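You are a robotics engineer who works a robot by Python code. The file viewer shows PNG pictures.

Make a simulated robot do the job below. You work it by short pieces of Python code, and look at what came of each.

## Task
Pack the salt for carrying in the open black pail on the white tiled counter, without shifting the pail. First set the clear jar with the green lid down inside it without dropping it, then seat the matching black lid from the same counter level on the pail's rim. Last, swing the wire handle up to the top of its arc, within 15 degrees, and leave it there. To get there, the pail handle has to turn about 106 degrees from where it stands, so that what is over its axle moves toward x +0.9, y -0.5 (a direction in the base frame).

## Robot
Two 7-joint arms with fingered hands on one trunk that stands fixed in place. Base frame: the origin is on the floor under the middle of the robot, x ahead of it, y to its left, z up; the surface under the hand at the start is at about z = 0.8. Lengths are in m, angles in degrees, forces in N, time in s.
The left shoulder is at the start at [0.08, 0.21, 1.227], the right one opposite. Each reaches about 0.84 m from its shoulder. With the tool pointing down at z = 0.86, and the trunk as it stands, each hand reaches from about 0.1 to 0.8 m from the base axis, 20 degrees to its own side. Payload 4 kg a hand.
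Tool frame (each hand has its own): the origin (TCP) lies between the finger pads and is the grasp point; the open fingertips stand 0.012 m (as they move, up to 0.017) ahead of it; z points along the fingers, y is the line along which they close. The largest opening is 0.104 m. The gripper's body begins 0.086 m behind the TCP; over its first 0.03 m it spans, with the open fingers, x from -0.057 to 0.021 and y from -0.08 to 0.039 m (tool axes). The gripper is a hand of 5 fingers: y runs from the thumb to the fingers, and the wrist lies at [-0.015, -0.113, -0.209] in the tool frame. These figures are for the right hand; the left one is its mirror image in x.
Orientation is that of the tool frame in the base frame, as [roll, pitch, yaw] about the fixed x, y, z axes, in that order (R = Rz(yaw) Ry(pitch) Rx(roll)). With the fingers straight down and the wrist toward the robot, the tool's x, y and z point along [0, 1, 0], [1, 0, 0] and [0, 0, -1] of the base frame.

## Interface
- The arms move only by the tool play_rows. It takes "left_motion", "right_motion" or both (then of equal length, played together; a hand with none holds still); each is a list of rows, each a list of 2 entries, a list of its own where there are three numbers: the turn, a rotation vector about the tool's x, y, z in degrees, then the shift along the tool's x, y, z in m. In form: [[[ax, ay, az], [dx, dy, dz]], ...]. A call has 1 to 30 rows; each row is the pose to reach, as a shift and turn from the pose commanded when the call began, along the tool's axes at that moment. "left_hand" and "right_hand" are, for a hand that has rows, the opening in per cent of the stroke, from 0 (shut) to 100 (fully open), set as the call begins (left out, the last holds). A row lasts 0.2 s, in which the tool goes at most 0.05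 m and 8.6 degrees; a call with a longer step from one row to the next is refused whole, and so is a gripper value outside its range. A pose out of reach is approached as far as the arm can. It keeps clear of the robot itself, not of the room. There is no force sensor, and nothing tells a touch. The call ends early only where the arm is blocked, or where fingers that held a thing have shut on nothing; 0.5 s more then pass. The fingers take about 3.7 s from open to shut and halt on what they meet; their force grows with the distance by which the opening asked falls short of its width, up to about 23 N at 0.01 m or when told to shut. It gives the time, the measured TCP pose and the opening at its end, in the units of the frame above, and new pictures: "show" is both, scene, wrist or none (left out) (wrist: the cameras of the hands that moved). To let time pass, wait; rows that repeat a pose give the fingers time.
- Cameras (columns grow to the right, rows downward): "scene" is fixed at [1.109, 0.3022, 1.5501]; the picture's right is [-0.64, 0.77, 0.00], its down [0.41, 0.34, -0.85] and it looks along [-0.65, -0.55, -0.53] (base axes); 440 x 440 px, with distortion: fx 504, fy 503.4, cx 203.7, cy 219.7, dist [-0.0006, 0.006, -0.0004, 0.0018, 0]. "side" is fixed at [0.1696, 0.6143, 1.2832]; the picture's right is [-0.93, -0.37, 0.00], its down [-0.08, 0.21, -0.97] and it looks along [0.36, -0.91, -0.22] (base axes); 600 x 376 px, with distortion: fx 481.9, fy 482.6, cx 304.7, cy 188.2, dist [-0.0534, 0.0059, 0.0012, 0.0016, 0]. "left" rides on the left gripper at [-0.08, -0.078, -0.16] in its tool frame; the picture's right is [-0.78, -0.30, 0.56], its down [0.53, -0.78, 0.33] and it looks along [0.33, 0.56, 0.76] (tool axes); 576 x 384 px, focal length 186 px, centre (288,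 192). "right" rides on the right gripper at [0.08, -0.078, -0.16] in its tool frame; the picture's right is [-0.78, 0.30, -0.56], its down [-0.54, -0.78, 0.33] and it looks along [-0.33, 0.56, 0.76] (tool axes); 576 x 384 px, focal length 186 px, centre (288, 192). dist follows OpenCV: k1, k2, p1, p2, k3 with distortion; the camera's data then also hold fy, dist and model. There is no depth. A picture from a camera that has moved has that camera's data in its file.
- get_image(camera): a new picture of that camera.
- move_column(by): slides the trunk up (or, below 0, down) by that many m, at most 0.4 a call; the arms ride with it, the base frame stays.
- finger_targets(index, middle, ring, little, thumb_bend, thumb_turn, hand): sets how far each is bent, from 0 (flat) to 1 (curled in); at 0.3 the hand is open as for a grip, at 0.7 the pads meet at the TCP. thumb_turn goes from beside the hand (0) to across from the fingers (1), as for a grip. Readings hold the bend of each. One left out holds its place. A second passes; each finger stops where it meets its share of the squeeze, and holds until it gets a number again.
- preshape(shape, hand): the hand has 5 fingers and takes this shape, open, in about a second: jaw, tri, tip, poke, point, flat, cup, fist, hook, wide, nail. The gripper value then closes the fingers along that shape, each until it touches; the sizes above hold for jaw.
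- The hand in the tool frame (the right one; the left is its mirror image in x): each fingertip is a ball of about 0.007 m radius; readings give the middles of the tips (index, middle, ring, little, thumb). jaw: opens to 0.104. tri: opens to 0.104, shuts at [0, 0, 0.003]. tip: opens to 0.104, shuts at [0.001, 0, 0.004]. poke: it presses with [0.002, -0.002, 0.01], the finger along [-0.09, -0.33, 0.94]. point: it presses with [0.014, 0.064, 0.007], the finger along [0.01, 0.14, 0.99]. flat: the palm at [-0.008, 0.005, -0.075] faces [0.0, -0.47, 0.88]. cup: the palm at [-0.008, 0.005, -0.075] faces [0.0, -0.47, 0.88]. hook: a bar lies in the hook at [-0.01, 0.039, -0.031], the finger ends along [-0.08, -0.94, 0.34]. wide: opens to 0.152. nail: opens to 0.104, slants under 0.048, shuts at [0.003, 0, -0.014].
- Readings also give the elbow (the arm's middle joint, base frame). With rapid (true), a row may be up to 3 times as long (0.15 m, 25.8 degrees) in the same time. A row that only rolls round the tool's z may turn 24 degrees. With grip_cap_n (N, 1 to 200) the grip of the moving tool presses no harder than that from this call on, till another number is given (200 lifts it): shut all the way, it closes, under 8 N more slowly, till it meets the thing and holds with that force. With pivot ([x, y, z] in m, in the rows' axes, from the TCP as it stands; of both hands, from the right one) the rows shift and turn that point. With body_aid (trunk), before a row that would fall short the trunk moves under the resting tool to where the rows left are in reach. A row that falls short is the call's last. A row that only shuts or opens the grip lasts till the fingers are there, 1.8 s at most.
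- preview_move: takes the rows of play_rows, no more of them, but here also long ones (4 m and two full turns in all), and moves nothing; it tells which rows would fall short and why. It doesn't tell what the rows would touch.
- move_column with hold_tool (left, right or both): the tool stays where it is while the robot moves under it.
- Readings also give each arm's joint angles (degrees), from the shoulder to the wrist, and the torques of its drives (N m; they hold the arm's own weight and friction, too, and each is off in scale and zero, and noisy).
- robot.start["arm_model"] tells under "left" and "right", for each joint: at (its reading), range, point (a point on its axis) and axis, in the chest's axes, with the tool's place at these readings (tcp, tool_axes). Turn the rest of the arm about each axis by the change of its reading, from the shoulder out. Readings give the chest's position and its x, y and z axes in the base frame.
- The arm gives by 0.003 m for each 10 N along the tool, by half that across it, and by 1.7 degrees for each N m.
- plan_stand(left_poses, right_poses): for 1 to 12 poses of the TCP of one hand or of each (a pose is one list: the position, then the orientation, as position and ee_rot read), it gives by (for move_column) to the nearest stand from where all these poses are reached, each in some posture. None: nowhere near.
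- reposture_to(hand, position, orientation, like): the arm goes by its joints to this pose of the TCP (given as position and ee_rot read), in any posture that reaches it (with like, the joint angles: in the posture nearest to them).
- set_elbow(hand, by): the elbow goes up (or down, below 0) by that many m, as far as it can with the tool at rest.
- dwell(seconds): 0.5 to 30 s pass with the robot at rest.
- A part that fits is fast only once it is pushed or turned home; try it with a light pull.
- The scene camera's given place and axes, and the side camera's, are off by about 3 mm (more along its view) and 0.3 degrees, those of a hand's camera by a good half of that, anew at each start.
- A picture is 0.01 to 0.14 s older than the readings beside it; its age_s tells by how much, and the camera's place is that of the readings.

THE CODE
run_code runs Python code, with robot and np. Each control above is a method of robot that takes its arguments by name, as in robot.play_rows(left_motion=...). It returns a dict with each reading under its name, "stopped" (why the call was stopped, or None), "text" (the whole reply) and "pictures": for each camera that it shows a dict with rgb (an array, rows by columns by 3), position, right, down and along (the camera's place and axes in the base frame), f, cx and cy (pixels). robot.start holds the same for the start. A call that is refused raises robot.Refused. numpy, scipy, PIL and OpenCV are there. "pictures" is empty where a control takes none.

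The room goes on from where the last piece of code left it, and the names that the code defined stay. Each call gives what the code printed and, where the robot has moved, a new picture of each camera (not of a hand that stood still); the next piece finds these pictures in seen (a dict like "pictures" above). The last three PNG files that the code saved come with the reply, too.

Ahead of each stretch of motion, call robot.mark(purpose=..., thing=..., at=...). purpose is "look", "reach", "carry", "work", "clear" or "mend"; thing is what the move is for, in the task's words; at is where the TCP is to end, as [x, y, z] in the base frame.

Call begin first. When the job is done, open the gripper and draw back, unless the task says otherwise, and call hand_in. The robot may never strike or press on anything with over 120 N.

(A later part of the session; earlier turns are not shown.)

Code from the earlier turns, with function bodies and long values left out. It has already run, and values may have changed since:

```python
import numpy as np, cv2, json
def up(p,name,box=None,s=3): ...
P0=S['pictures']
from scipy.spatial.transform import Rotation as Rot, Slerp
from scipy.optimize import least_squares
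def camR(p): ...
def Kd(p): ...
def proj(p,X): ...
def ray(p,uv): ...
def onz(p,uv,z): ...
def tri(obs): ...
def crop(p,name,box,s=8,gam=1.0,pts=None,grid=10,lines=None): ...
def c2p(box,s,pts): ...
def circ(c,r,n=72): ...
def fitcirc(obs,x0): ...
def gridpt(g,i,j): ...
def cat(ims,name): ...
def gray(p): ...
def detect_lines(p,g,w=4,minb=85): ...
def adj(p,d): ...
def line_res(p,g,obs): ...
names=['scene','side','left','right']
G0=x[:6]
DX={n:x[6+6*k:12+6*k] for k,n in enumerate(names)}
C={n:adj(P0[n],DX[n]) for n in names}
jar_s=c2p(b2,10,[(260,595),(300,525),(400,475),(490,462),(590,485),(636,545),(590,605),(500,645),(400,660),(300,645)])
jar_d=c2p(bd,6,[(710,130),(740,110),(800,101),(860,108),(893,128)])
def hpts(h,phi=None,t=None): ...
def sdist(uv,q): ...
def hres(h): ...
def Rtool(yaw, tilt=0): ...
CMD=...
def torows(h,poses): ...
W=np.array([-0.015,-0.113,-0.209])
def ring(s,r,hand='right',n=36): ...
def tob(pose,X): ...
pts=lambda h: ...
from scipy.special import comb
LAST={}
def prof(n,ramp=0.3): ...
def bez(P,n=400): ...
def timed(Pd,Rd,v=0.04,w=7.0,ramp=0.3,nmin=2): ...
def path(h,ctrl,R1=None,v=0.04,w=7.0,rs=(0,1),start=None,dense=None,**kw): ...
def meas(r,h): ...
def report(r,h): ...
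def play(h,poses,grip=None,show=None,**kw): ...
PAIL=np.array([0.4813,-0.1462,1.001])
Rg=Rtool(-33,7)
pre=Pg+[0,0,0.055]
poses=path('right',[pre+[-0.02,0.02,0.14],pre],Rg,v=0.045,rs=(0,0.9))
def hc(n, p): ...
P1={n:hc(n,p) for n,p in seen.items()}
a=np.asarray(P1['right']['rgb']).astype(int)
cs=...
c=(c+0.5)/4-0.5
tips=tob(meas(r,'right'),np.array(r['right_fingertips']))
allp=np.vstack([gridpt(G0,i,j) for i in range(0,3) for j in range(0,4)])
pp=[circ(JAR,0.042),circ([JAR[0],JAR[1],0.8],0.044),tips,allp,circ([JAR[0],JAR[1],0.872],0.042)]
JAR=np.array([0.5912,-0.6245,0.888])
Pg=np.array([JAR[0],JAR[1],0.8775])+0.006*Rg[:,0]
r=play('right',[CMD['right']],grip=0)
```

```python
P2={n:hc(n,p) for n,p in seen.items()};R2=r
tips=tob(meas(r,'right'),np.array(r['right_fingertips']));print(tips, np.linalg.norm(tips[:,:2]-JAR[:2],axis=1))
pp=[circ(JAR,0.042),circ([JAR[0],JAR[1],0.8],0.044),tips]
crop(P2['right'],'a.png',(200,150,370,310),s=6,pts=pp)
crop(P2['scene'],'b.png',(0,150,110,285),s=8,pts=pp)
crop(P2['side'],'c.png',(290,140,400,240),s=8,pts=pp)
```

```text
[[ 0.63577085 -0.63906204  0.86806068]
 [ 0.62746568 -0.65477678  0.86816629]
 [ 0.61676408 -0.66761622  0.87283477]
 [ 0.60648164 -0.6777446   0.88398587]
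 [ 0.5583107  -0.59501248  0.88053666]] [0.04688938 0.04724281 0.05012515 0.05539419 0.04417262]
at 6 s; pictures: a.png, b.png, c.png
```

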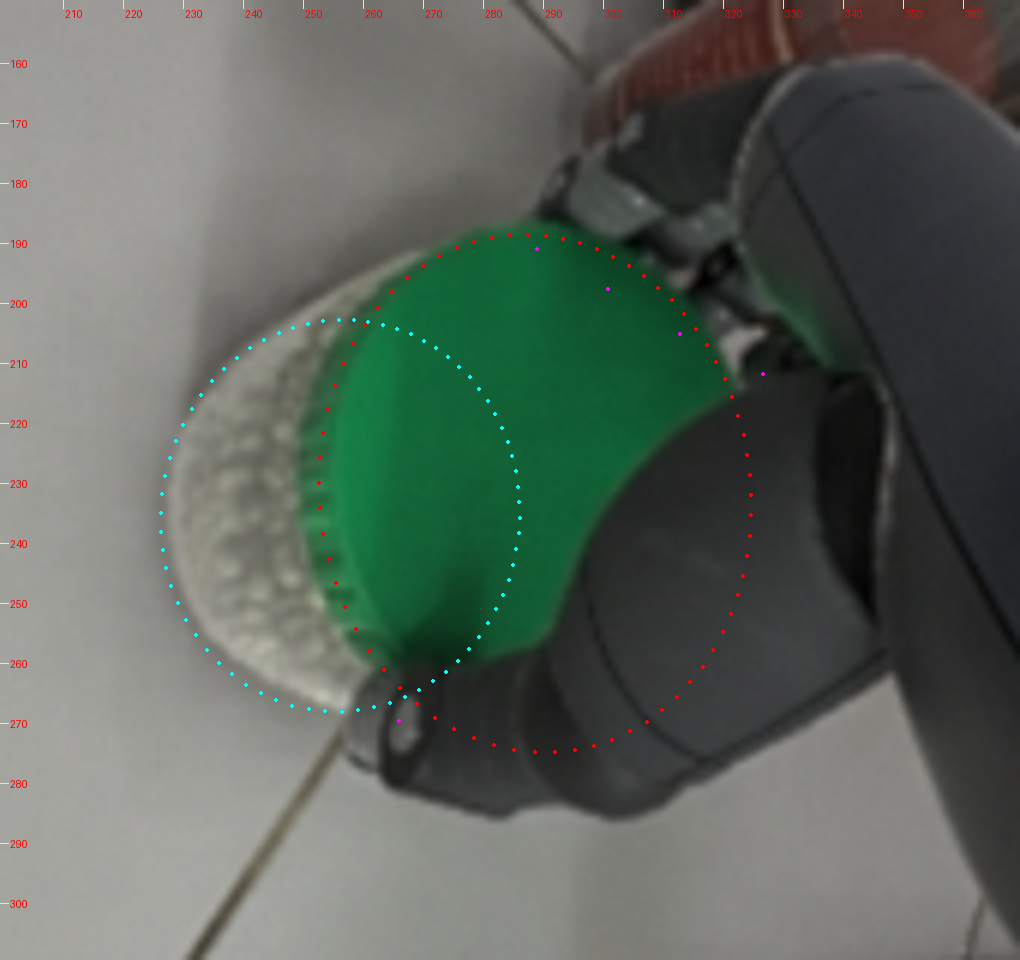

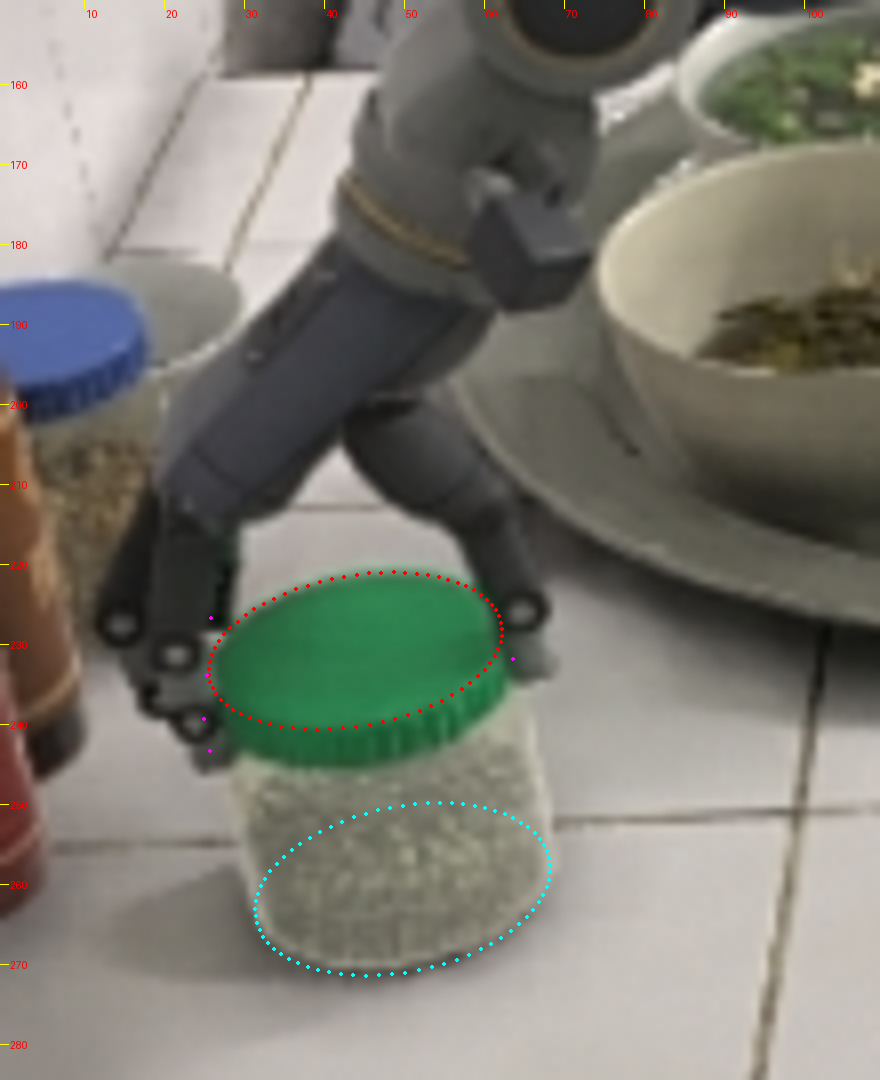

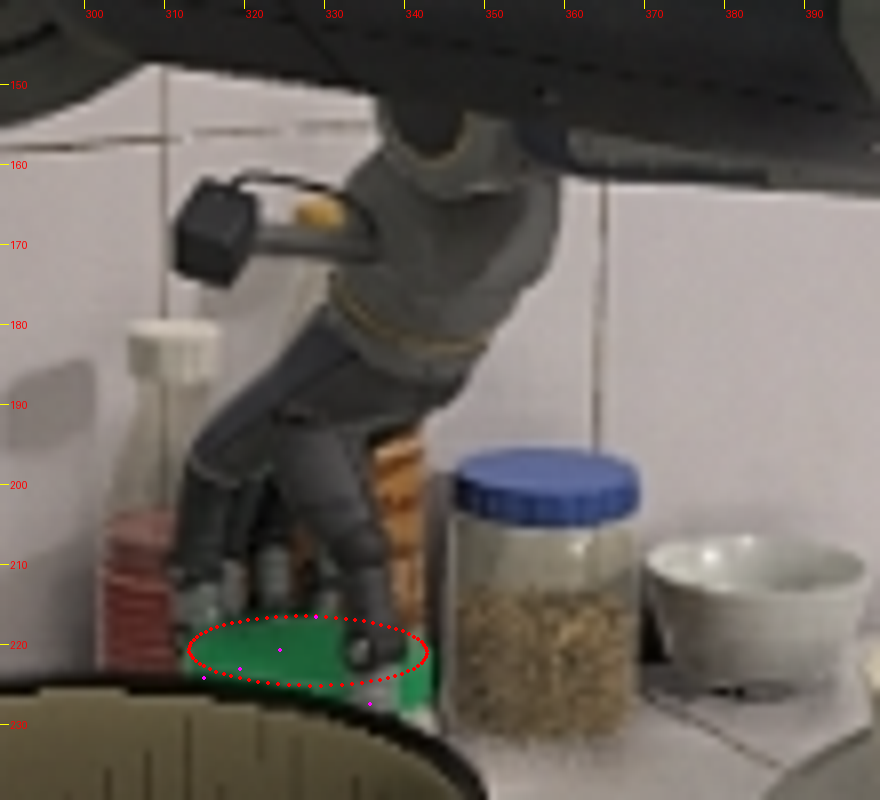

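```python
Rp=Rtool(0,7)
Pp=np.array([PAIL[0]-0.004,PAIL[1]+0.011,0.882])
robot.mark(purpose='carry',thing='clear jar with the green lid',at=Pp.tolist())
r=play('right',path('right',[Pg+[-0.002,0.002,0.035]],Rg,v=0.015),show='both')
P3={n:hc(n,p) for n,p in r['pictures'].items()};print(P3.keys())
def rel(poseA,poseB,X): return tob(poseB,(np.atleast_2d(X)-poseA[0])@poseA[1])
JT=[circ(JAR,0.042),circ([JAR[0],JAR[1],0.8],0.044)]
pp=[rel(meas(R2,'right'),meas(r,'right'),X) for X in JT]
crop(P3['right'],'a.png',(200,150,370,310),s=6,pts=pp)
crop(P3['scene'],'b.png',(0,150,110,285),s=8,pts=pp)
```

```text
t 7.5 stopped None pos [ 0.5915 -0.6163  0.9119] err mm [-1.   1.2 -0.6] rot err [0.1  0.15 0.38]
   opening 0.0757
   bend [0.39, 0.38, 0.41, 0.44, 0.44, 0.99]
   fingertips [[0.0065, 0.0472, 0.0043], [-0.0112, 0.0488, 0.004], [-0.0278, 0.0463, -0.0004], [-0.0419, 0.0419, -0.0111], [0.0011, -0.0426, 0.0026]]
   joint angles [52.7, 72.5, -55.8, 28.6, 49.8, -59.6, 4.5]
   joint torques [-0.93, 19.23, 1.82, 4.75, -0.14, 0.85, -0.18]
   elbow [0.238, -0.4434, 1.1292]
   chest [0.0044, -0.002, 1.2278]
dict_keys(['scene', 'right'])
at 8 s; pictures: scene, right, side, a.png, b.png
```

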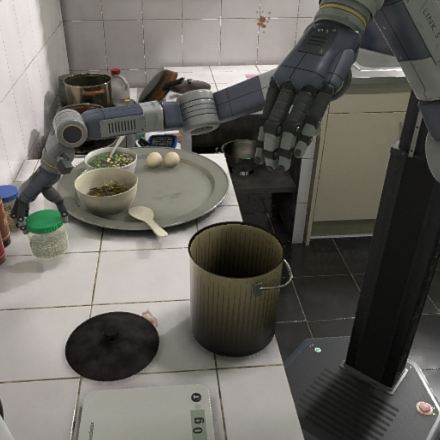

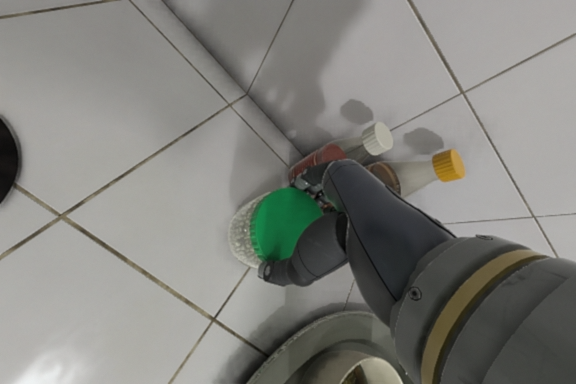

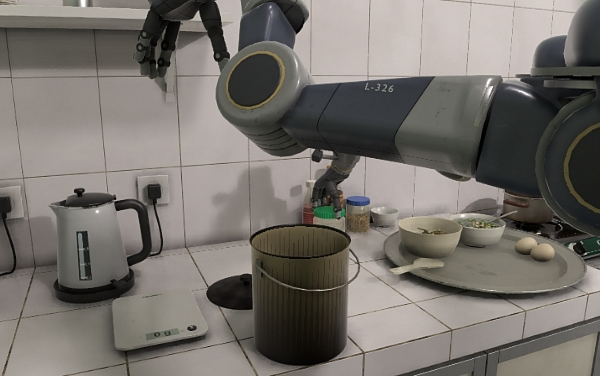

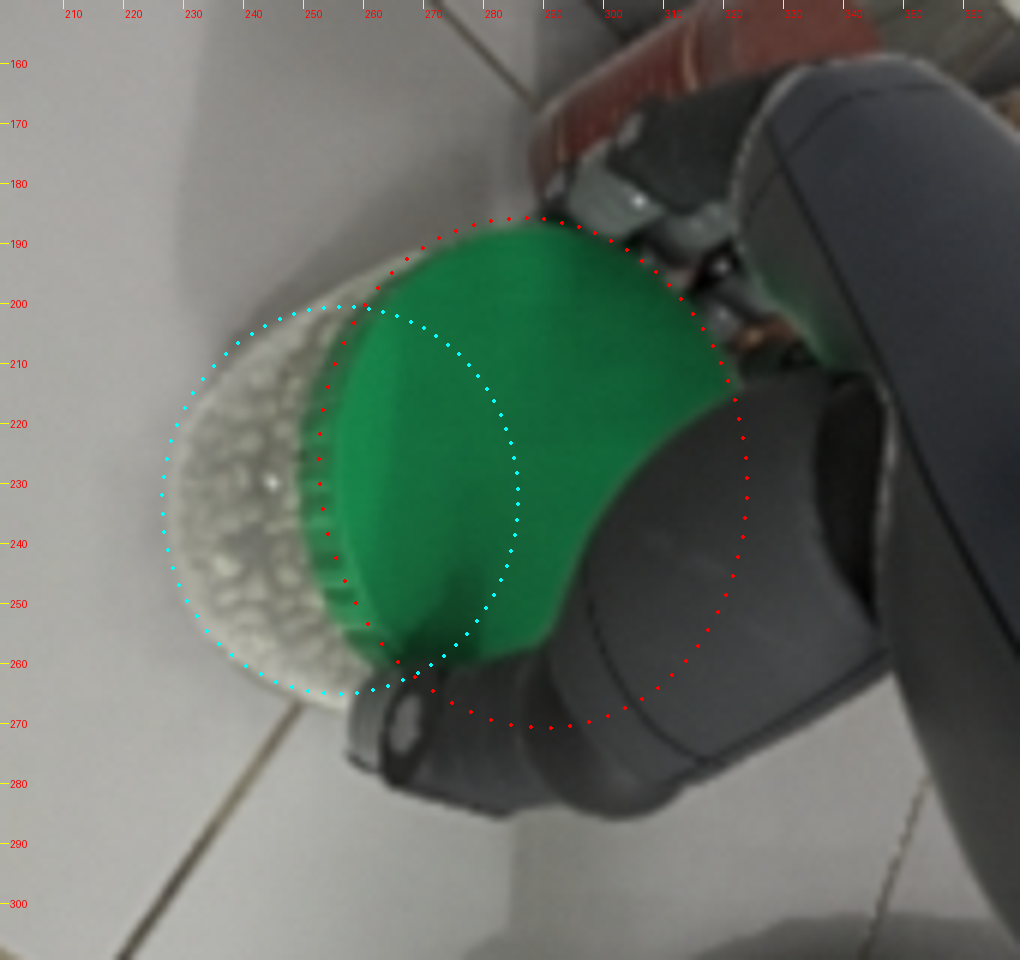

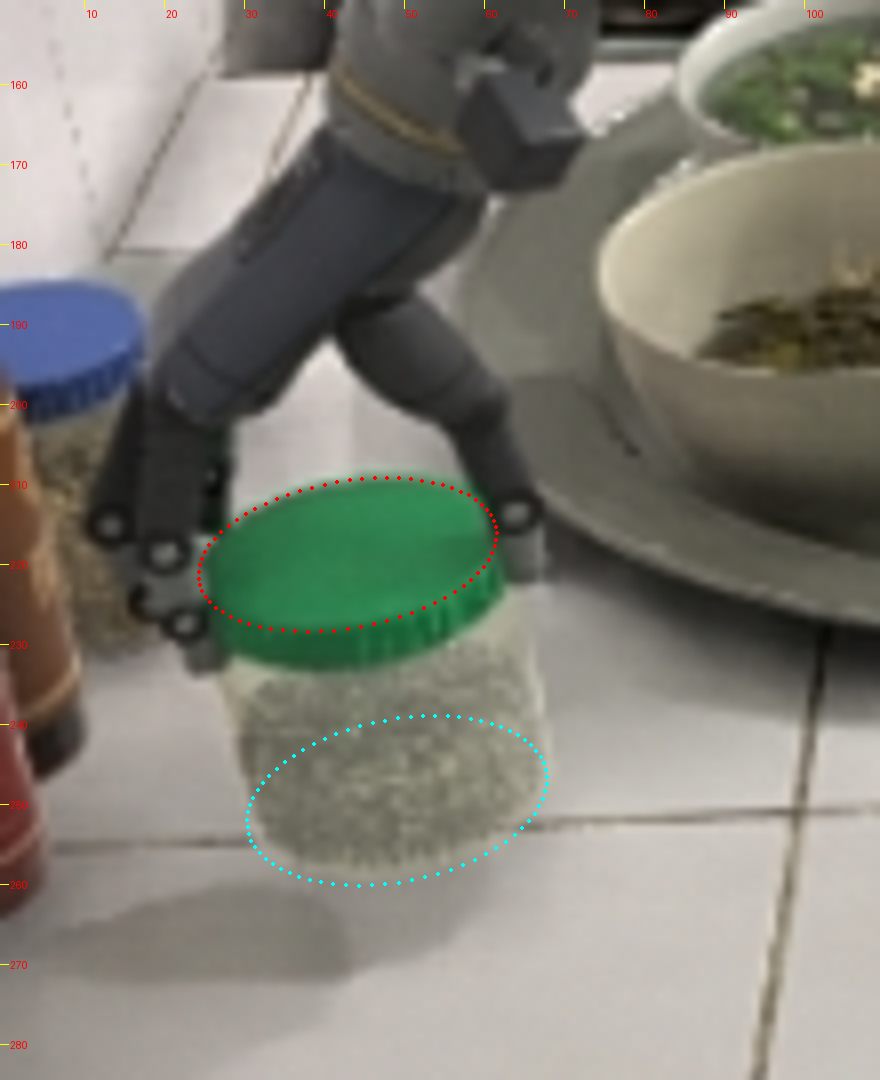

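```python
Rp=Rtool(-8,7);R0p=Rtool(-8,0)
Pp=np.array([PAIL[0],PAIL[1],0.882])+0.011*R0p[:,0]-0.004*R0p[:,1]
top=np.r_[Pp[:2],1.10]
poses=path('right',[[0.585,-0.60,1.07],[0.53,-0.38,1.15],np.r_[Pp[:2]+[0.002,-0.02],1.135],top],Rp,v=0.04)
for p,R in poses:print(np.round(p,3),round(np.linalg.norm(p[:2]-PAIL[:2]),3))
pv=robot.preview_move(right_motion=torows('right',poses))['text'];print(pv)
assert pv.startswith('every row')
assert all(p[2]>1.095 for p,R in poses if np.linalg.norm(p[:2]-PAIL[:2])<0.18)
robot.mark(purpose='carry',thing='clear jar with the green lid',at=Pp.tolist())
r=play('right',poses)
L=robot.get_image(camera='left');print(L.keys())
```

```text
[ 0.592 -0.617  0.918] 0.483
[ 0.591 -0.614  0.934] 0.48
[ 0.589 -0.606  0.957] 0.472
[ 0.584 -0.59   0.986] 0.456
[ 0.578 -0.567  1.014] 0.431
[ 0.571 -0.537  1.04 ] 0.401
[ 0.563 -0.505  1.061] 0.367
[ 0.554 -0.47   1.078] 0.332
[ 0.545 -0.434  1.092] 0.295
[ 0.537 -0.397  1.104] 0.256
[ 0.528 -0.359  1.112] 0.218
[ 0.519 -0.321  1.119] 0.178
[ 0.51  -0.282  1.123] 0.139
[ 0.501 -0.244  1.124] 0.099
[ 0.493 -0.207  1.122] 0.062
[ 0.487 -0.175  1.118] 0.03
[ 0.482 -0.152  1.112] 0.006
[ 0.479 -0.138  1.104] 0.008
[ 0.479 -0.135  1.1  ] 0.012
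every row is in reach
right fingertips at the last pose, as now bent (base frame): [[0.527, -0.134, 1.091], [0.527, -0.151, 1.091], [0.522, -0.167, 1.095], [0.517, -0.181, 1.108], [0.438, -0.126, 1.103]]
t 12.5 stopped None pos [ 0.4802 -0.1314  1.1018] err mm [1.3 3.4 1.8] rot err [0.2  0.06 0.5 ]
   opening 0.0729
   bend [0.4, 0.38, 0.4, 0.44, 0.47, 0.99]
   fingertips [[0.0063, 0.0462, 0.0036], [-0.0112, 0.0488, 0.004], [-0.0265, 0.0457, 0.0003], [-0.0429, 0.0418, -0.0118], [-0.0004, -0.0447, 0.0027]]
   joint angles [38.0, 93.6, -70.8, 105.2, 69.1, -99.1, 70.8]
   joint torques [0.02, 10.56, 4.41, -0.29, -1.1, 0.21, -0.17]
   elbow [0.3057, -0.4128, 1.24]
   chest [0.0048, -0.0006, 1.2255]
dict_keys(['stopped', 'text', 'taken', 'pictures'])
at 12 s; pictures: scene, right, side
```

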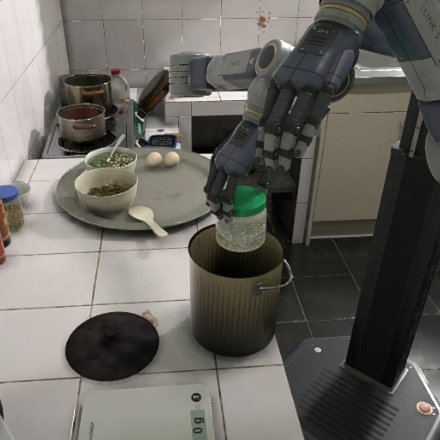

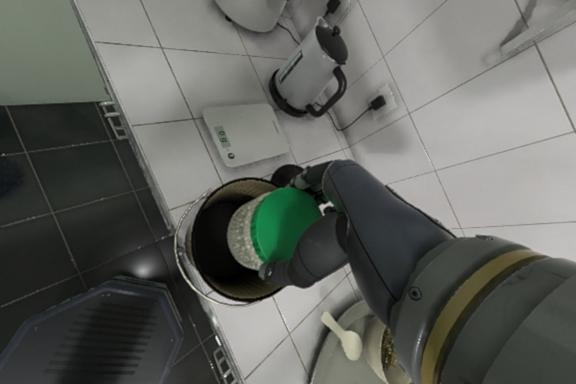

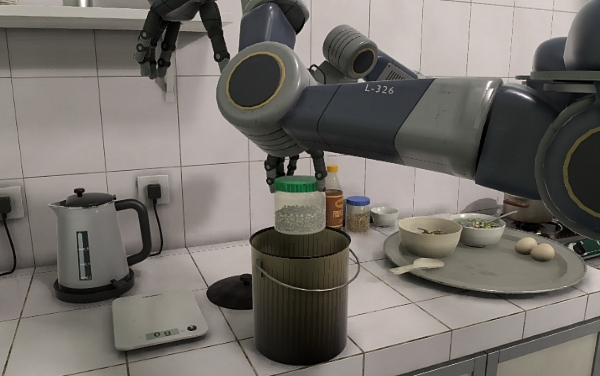

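```python
def allpics():
    o={}
    for n in names:o[n]=hc(n,robot.get_image(camera=n)['pictures'][n])
    return o
P4=allpics();R4=r
pp=[rel(meas(R2,'right'),meas(r,'right'),X) for X in JT]+[tob(meas(r,'right'),np.array(r['right_fingertips'])),circ(PAIL,0.088),circ([PAIL[0],PAIL[1],1.12],0.085)]
crop(P4['right'],'a.png',(160,150,370,320),s=5,pts=pp,gam=0.7)
cat([crop(P4['scene'],None,(175,130,300,300),s=6,pts=pp,gam=0.7),crop(P4['side'],None,(240,130,370,300),s=6,pts=pp,gam=0.7)],'b.png')
crop(P4['left'],'c.png',(376,184,576,384),s=5,pts=pp,gam=0.7)
```

```text
at 12 s; pictures: a.png, b.png, c.png
```

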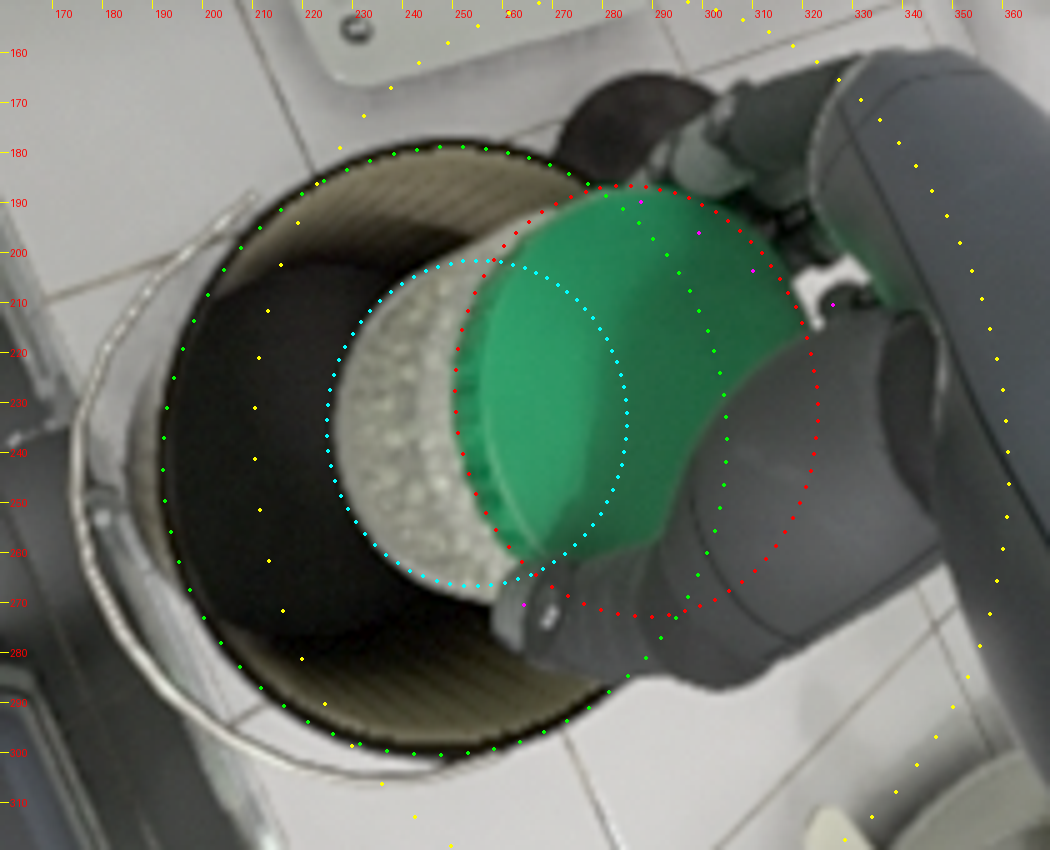

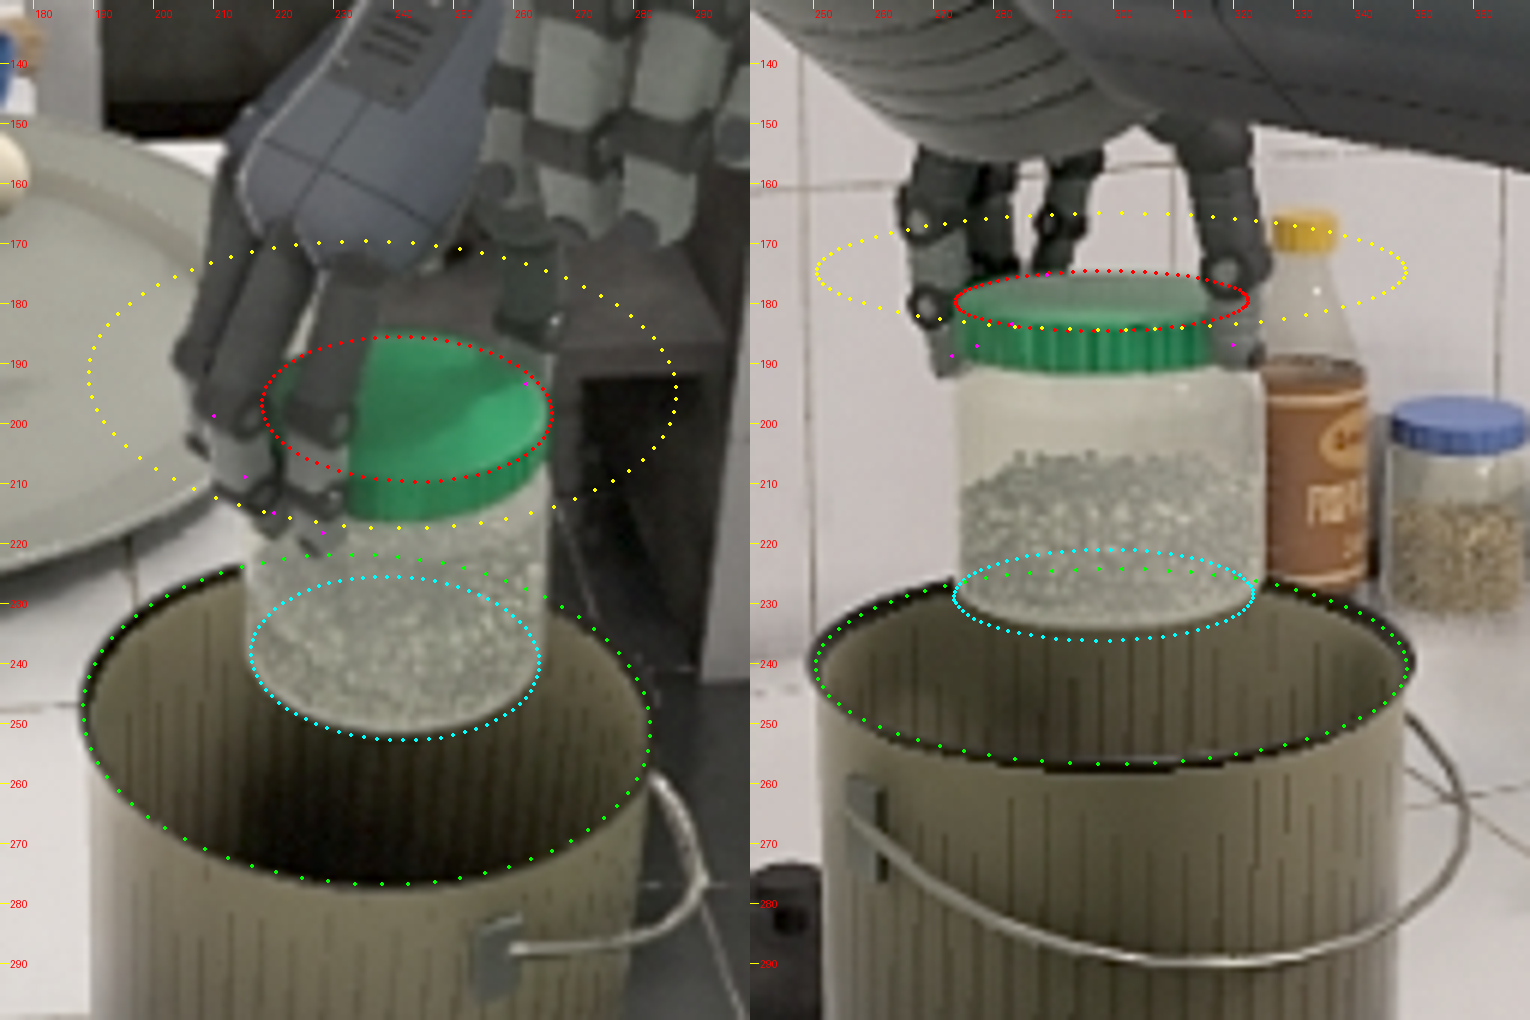

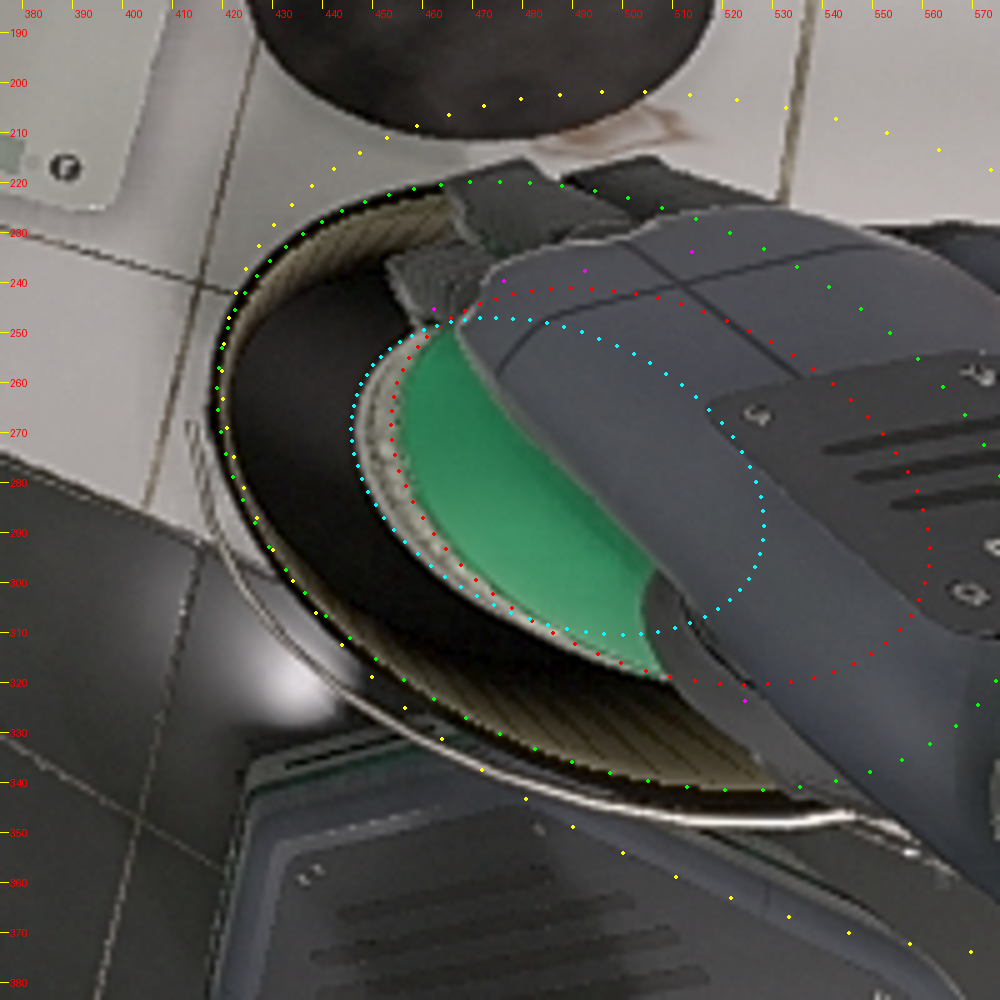

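```python
CMD['right']=(CMD['right'][0]+[0.001,0.002,0.0007],CMD['right'][1]@Rot.from_rotvec(np.radians([0.1,0.05,0.25])).as_matrix())
Pp=np.array([PAIL[0],PAIL[1],0.881])+0.010*R0p[:,0]-0.001*R0p[:,1]
robot.mark(purpose='carry',thing='clear jar with the green lid',at=Pp.tolist())
r=play('right',path('right',[np.r_[Pp[:2],1.05],np.r_[Pp[:2],0.897]],Rp,v=0.028))
P5=allpics();R5=r
pp=[rel(meas(R2,'right'),meas(r,'right'),X) for X in JT]+[tob(meas(r,'right'),ring(0.097,0.031)),circ(PAIL,0.088),circ([PAIL[0],PAIL[1],0.803],0.085)]
crop(P5['right'],'a.png',(100,60,420,384),s=3,pts=pp,gam=0.5)
cat([crop(P5['scene'],None,(175,150,310,365),s=5,pts=pp,gam=0.7),crop(P5['side'],None,(240,150,390,370),s=5,pts=pp,gam=0.7)],'b.png')
crop(P5['left'],'c.png',(376,184,576,384),s=5,pts=pp,gam=0.6)
```

```text
t 15.0 stopped None pos [ 0.4824 -0.135   0.8975] err mm [0.7 1.2 0.5] rot err [-0.    0.41  0.05]
   opening 0.0725
   bend [0.4, 0.38, 0.41, 0.44, 0.47, 0.99]
   fingertips [[0.0063, 0.0462, 0.0036], [-0.0112, 0.0488, 0.004], [-0.0285, 0.0452, 0.0005], [-0.0429, 0.0418, -0.0118], [-0.0004, -0.0447, 0.0027]]
   joint angles [42.5, 70.9, -99.1, 104.4, 40.0, -77.6, 76.4]
   joint torques [-0.75, 11.11, 4.83, 2.93, -1.0, 0.16, -0.17]
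   elbow [0.2766, -0.418, 1.1311]
   chest [0.0037, -0.0008, 1.227]
at 15 s; pictures: scene, right, side, a.png, b.png, c.png
```

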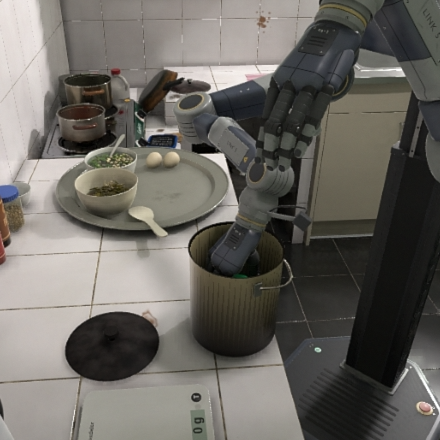

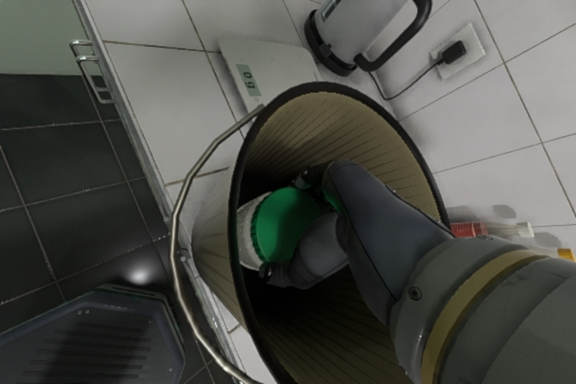

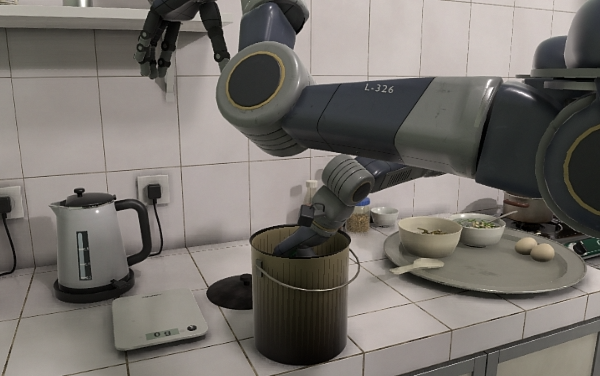

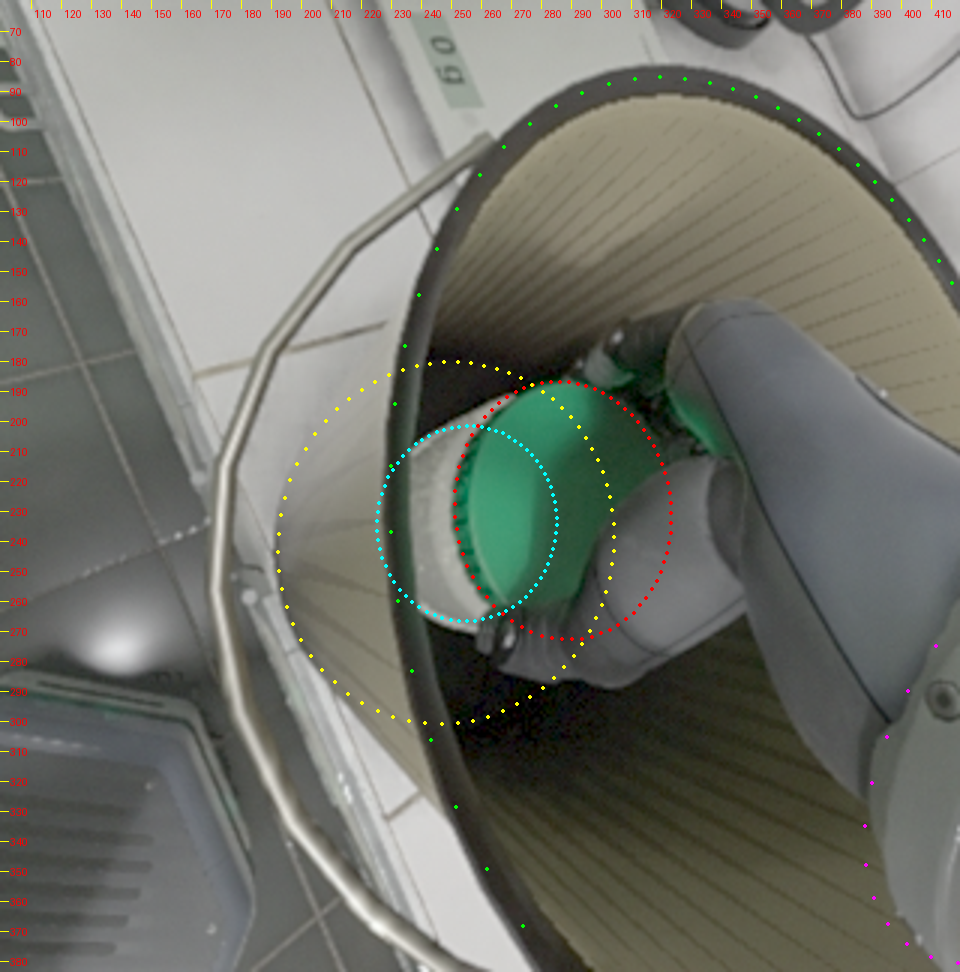

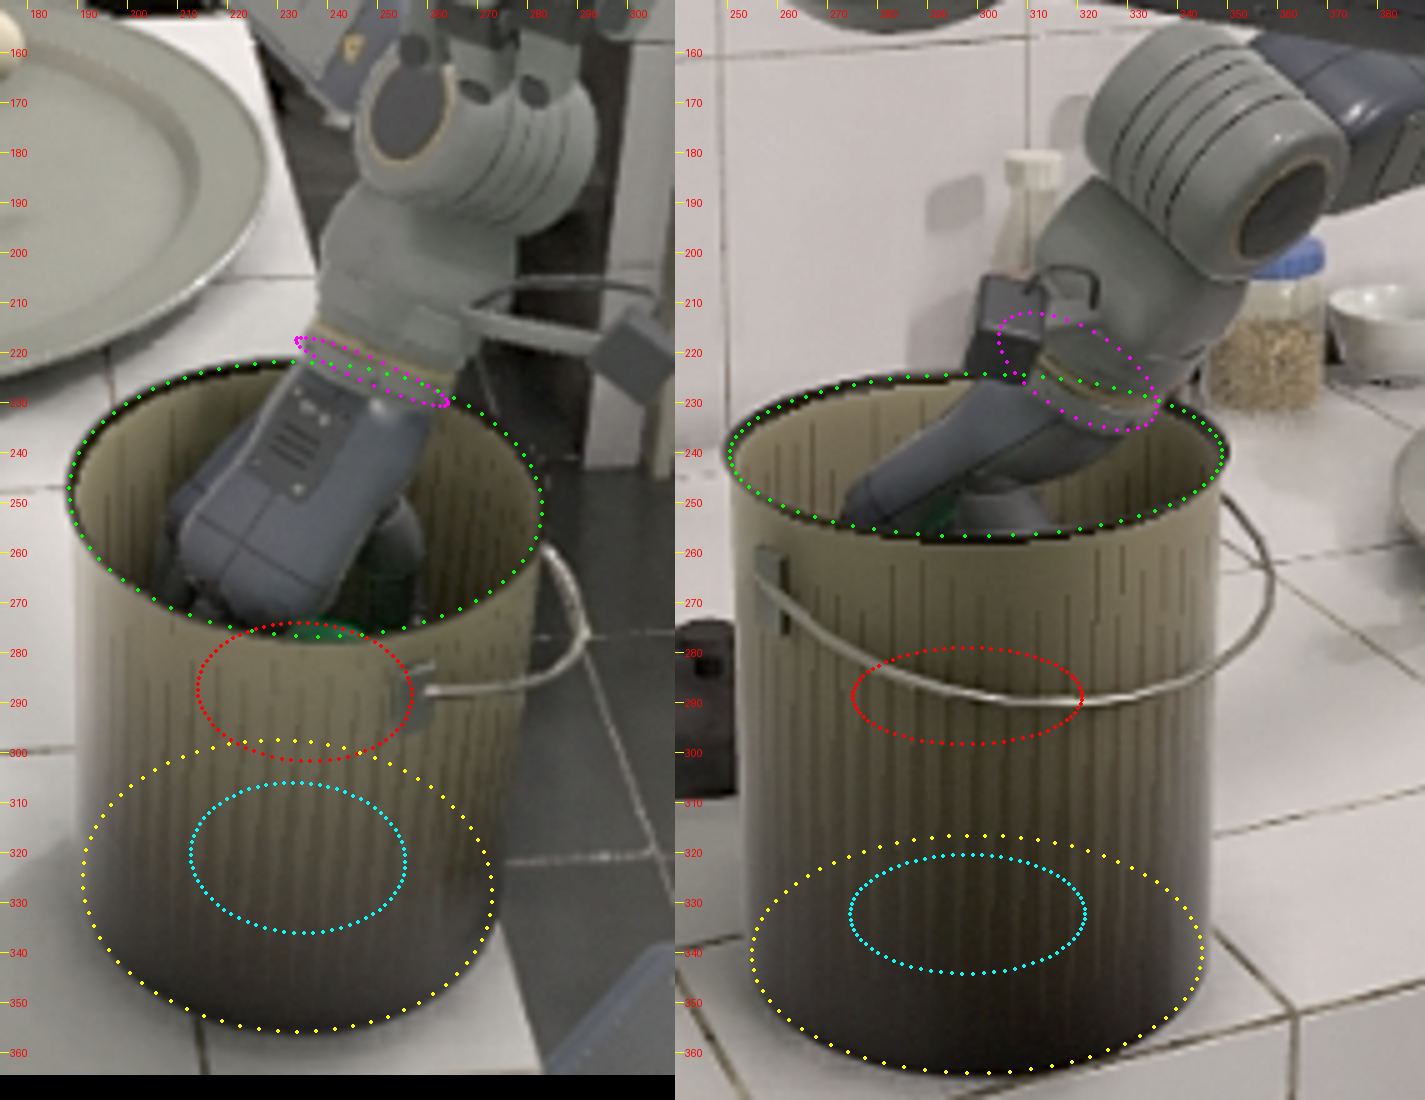

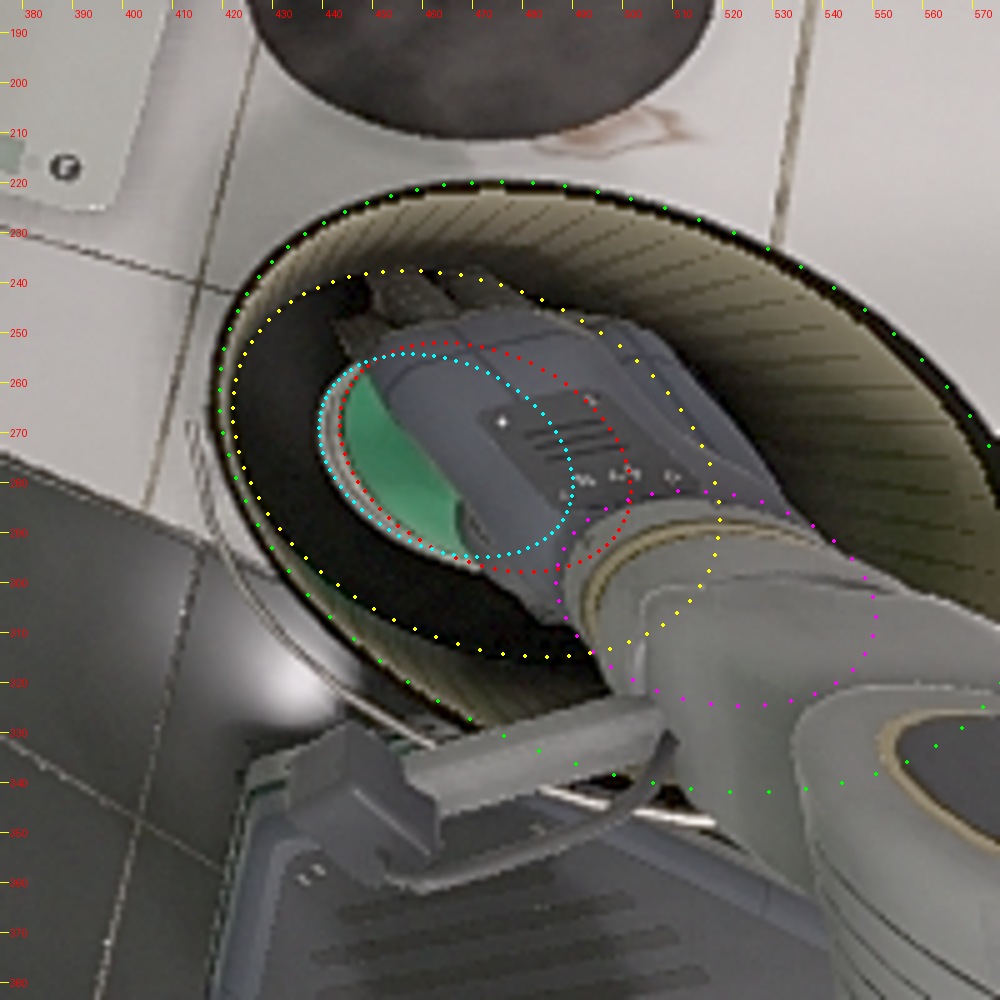

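```python
r=play('right',path('right',[np.r_[Pp[:2]-[0.001,0.0005],0.8795]],Rp,v=0.006))
R6=r
```

```text
t 16.1 stopped None pos [ 0.4828 -0.1354  0.8818] err mm [2.1 1.3 2.3] rot err [-0.2   0.4  -0.05]
   opening 0.0724
   bend [0.4, 0.38, 0.41, 0.44, 0.47, 0.99]
   fingertips [[0.0063, 0.0462, 0.0036], [-0.0112, 0.0488, 0.004], [-0.0268, 0.0465, -0.0003], [-0.0429, 0.0418, -0.0118], [-0.0004, -0.0447, 0.0027]]
   joint angles [43.0, 69.0, -101.0, 103.5, 37.5, -76.0, 76.7]
   joint torques [-0.01, 9.28, 3.21, 2.45, -0.77, -0.1, -0.1]
   elbow [0.272, -0.4135, 1.1226]
   chest [0.0039, 0.0003, 1.227]
at 16 s; pictures: scene, right, side
```

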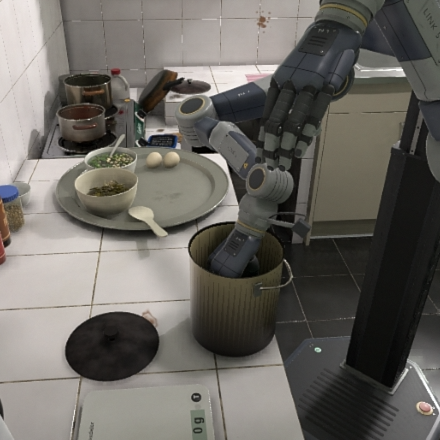

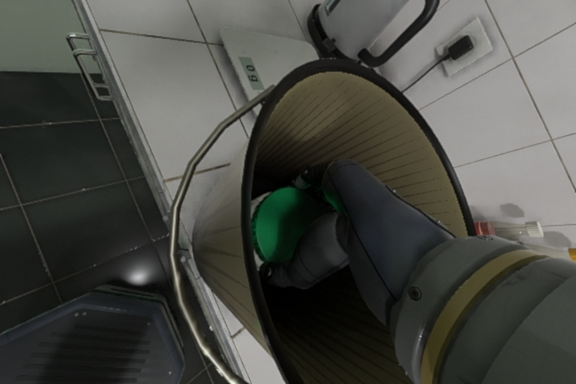

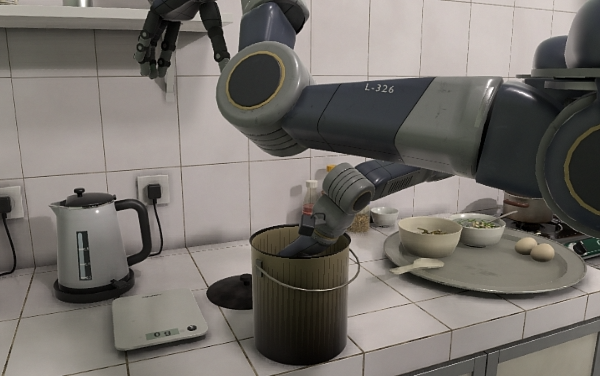

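```python
Xc,e=tri([(P5['scene'],(302,221)),(P5['side'],(304,213)),(P5['left'],(448,345))]);m5=meas(R5,'right');camT=(Xc-m5[0])@m5[1];print('camera body',camT,e)
CMD['right']=(CMD['right'][0]+[0.001,0.001,0.0003],CMD['right'][1]@Rot.from_rotvec(np.radians([0,0.2,0])).as_matrix())
LID=np.array([0.677,-0.2968,0.8387]);Rl=Rtool(-12,0)
Pl=np.array([LID[0],LID[1],0.836])+0.002*Rl[:,0]
print('cam dist',np.linalg.norm(tob((Pl,Rl),camT)[0][:2]-PAIL[:2]),'wrist',np.linalg.norm(tob((Pl,Rl),W)[0][:2]-PAIL[:2]))
out=np.r_[Pp[:2],0.96]
robot.mark(purpose='clear',thing='clear jar with the green lid',at=out.tolist())
r=play('right',[CMD['right']],grip=93)
assert r['right_opening']>0.09
r=play('right',path('right',[out],Rp,v=0.03))
P7=allpics()
pp=[circ(PAIL,0.088),circ([PAIL[0],PAIL[1],0.803],0.085)]
crop(P7['left'],'c.png',(376,184,576,384),s=5,pts=pp,gam=0.6)
```

```text
camera body [ 0.08552596 -0.08556228 -0.17322494] [array([ 0.3, -1.3]), array([0.4, 1.1]), array([-1.3, -1.8])]
cam dist 0.1384953417829055 wrist 0.16232954635999738
t 17.5 stopped None pos [ 0.4815 -0.1371  0.8808] err mm [-0.2 -1.4  1. ] rot err [ 0.    0.2  -0.05]
   opening 0.096
   bend [0.33, 0.32, 0.33, 0.33, 0.32, 0.97]
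   fingertips [[0.0056, 0.0552, 0.0042], [-0.0112, 0.0566, 0.0035], [-0.0276, 0.0559, 0.0001], [-0.0422, 0.0551, -0.0184], [0.0007, -0.0563, 0.0024]]
   joint angles [43.0, 68.8, -101.1, 103.3, 37.4, -75.8, 76.6]
   joint torques [-0.29, 9.71, 3.46, 3.07, -0.84, 0.07, -0.11]
   elbow [0.2728, -0.418, 1.1207]
   chest [0.0042, -0.0001, 1.227]
t 18.7 stopped None pos [ 0.483  -0.1364  0.96  ] err mm [ 1.3 -0.2  0. ] rot err [-0.2   0.01  0.1 ]
   opening 0.096
   bend [0.33, 0.32, 0.33, 0.33, 0.32, 0.97]
   fingertips [[0.0056, 0.0552, 0.0042], [-0.0112, 0.0566, 0.0035], [-0.0276, 0.0559, 0.0001], [-0.0422, 0.0551, -0.0184], [0.0004, -0.0571, 0.0031]]
   joint angles [41.8, 77.4, -90.7, 107.9, 48.6, -84.8, 74.5]
   joint torques [-0.41, 9.54, 3.24, 1.78, -0.82, 0.16, -0.2]
   elbow [0.2875, -0.4214, 1.1609]
   chest [0.0043, 0.0001, 1.2272]
at 19 s; pictures: scene, right, side, c.png
```

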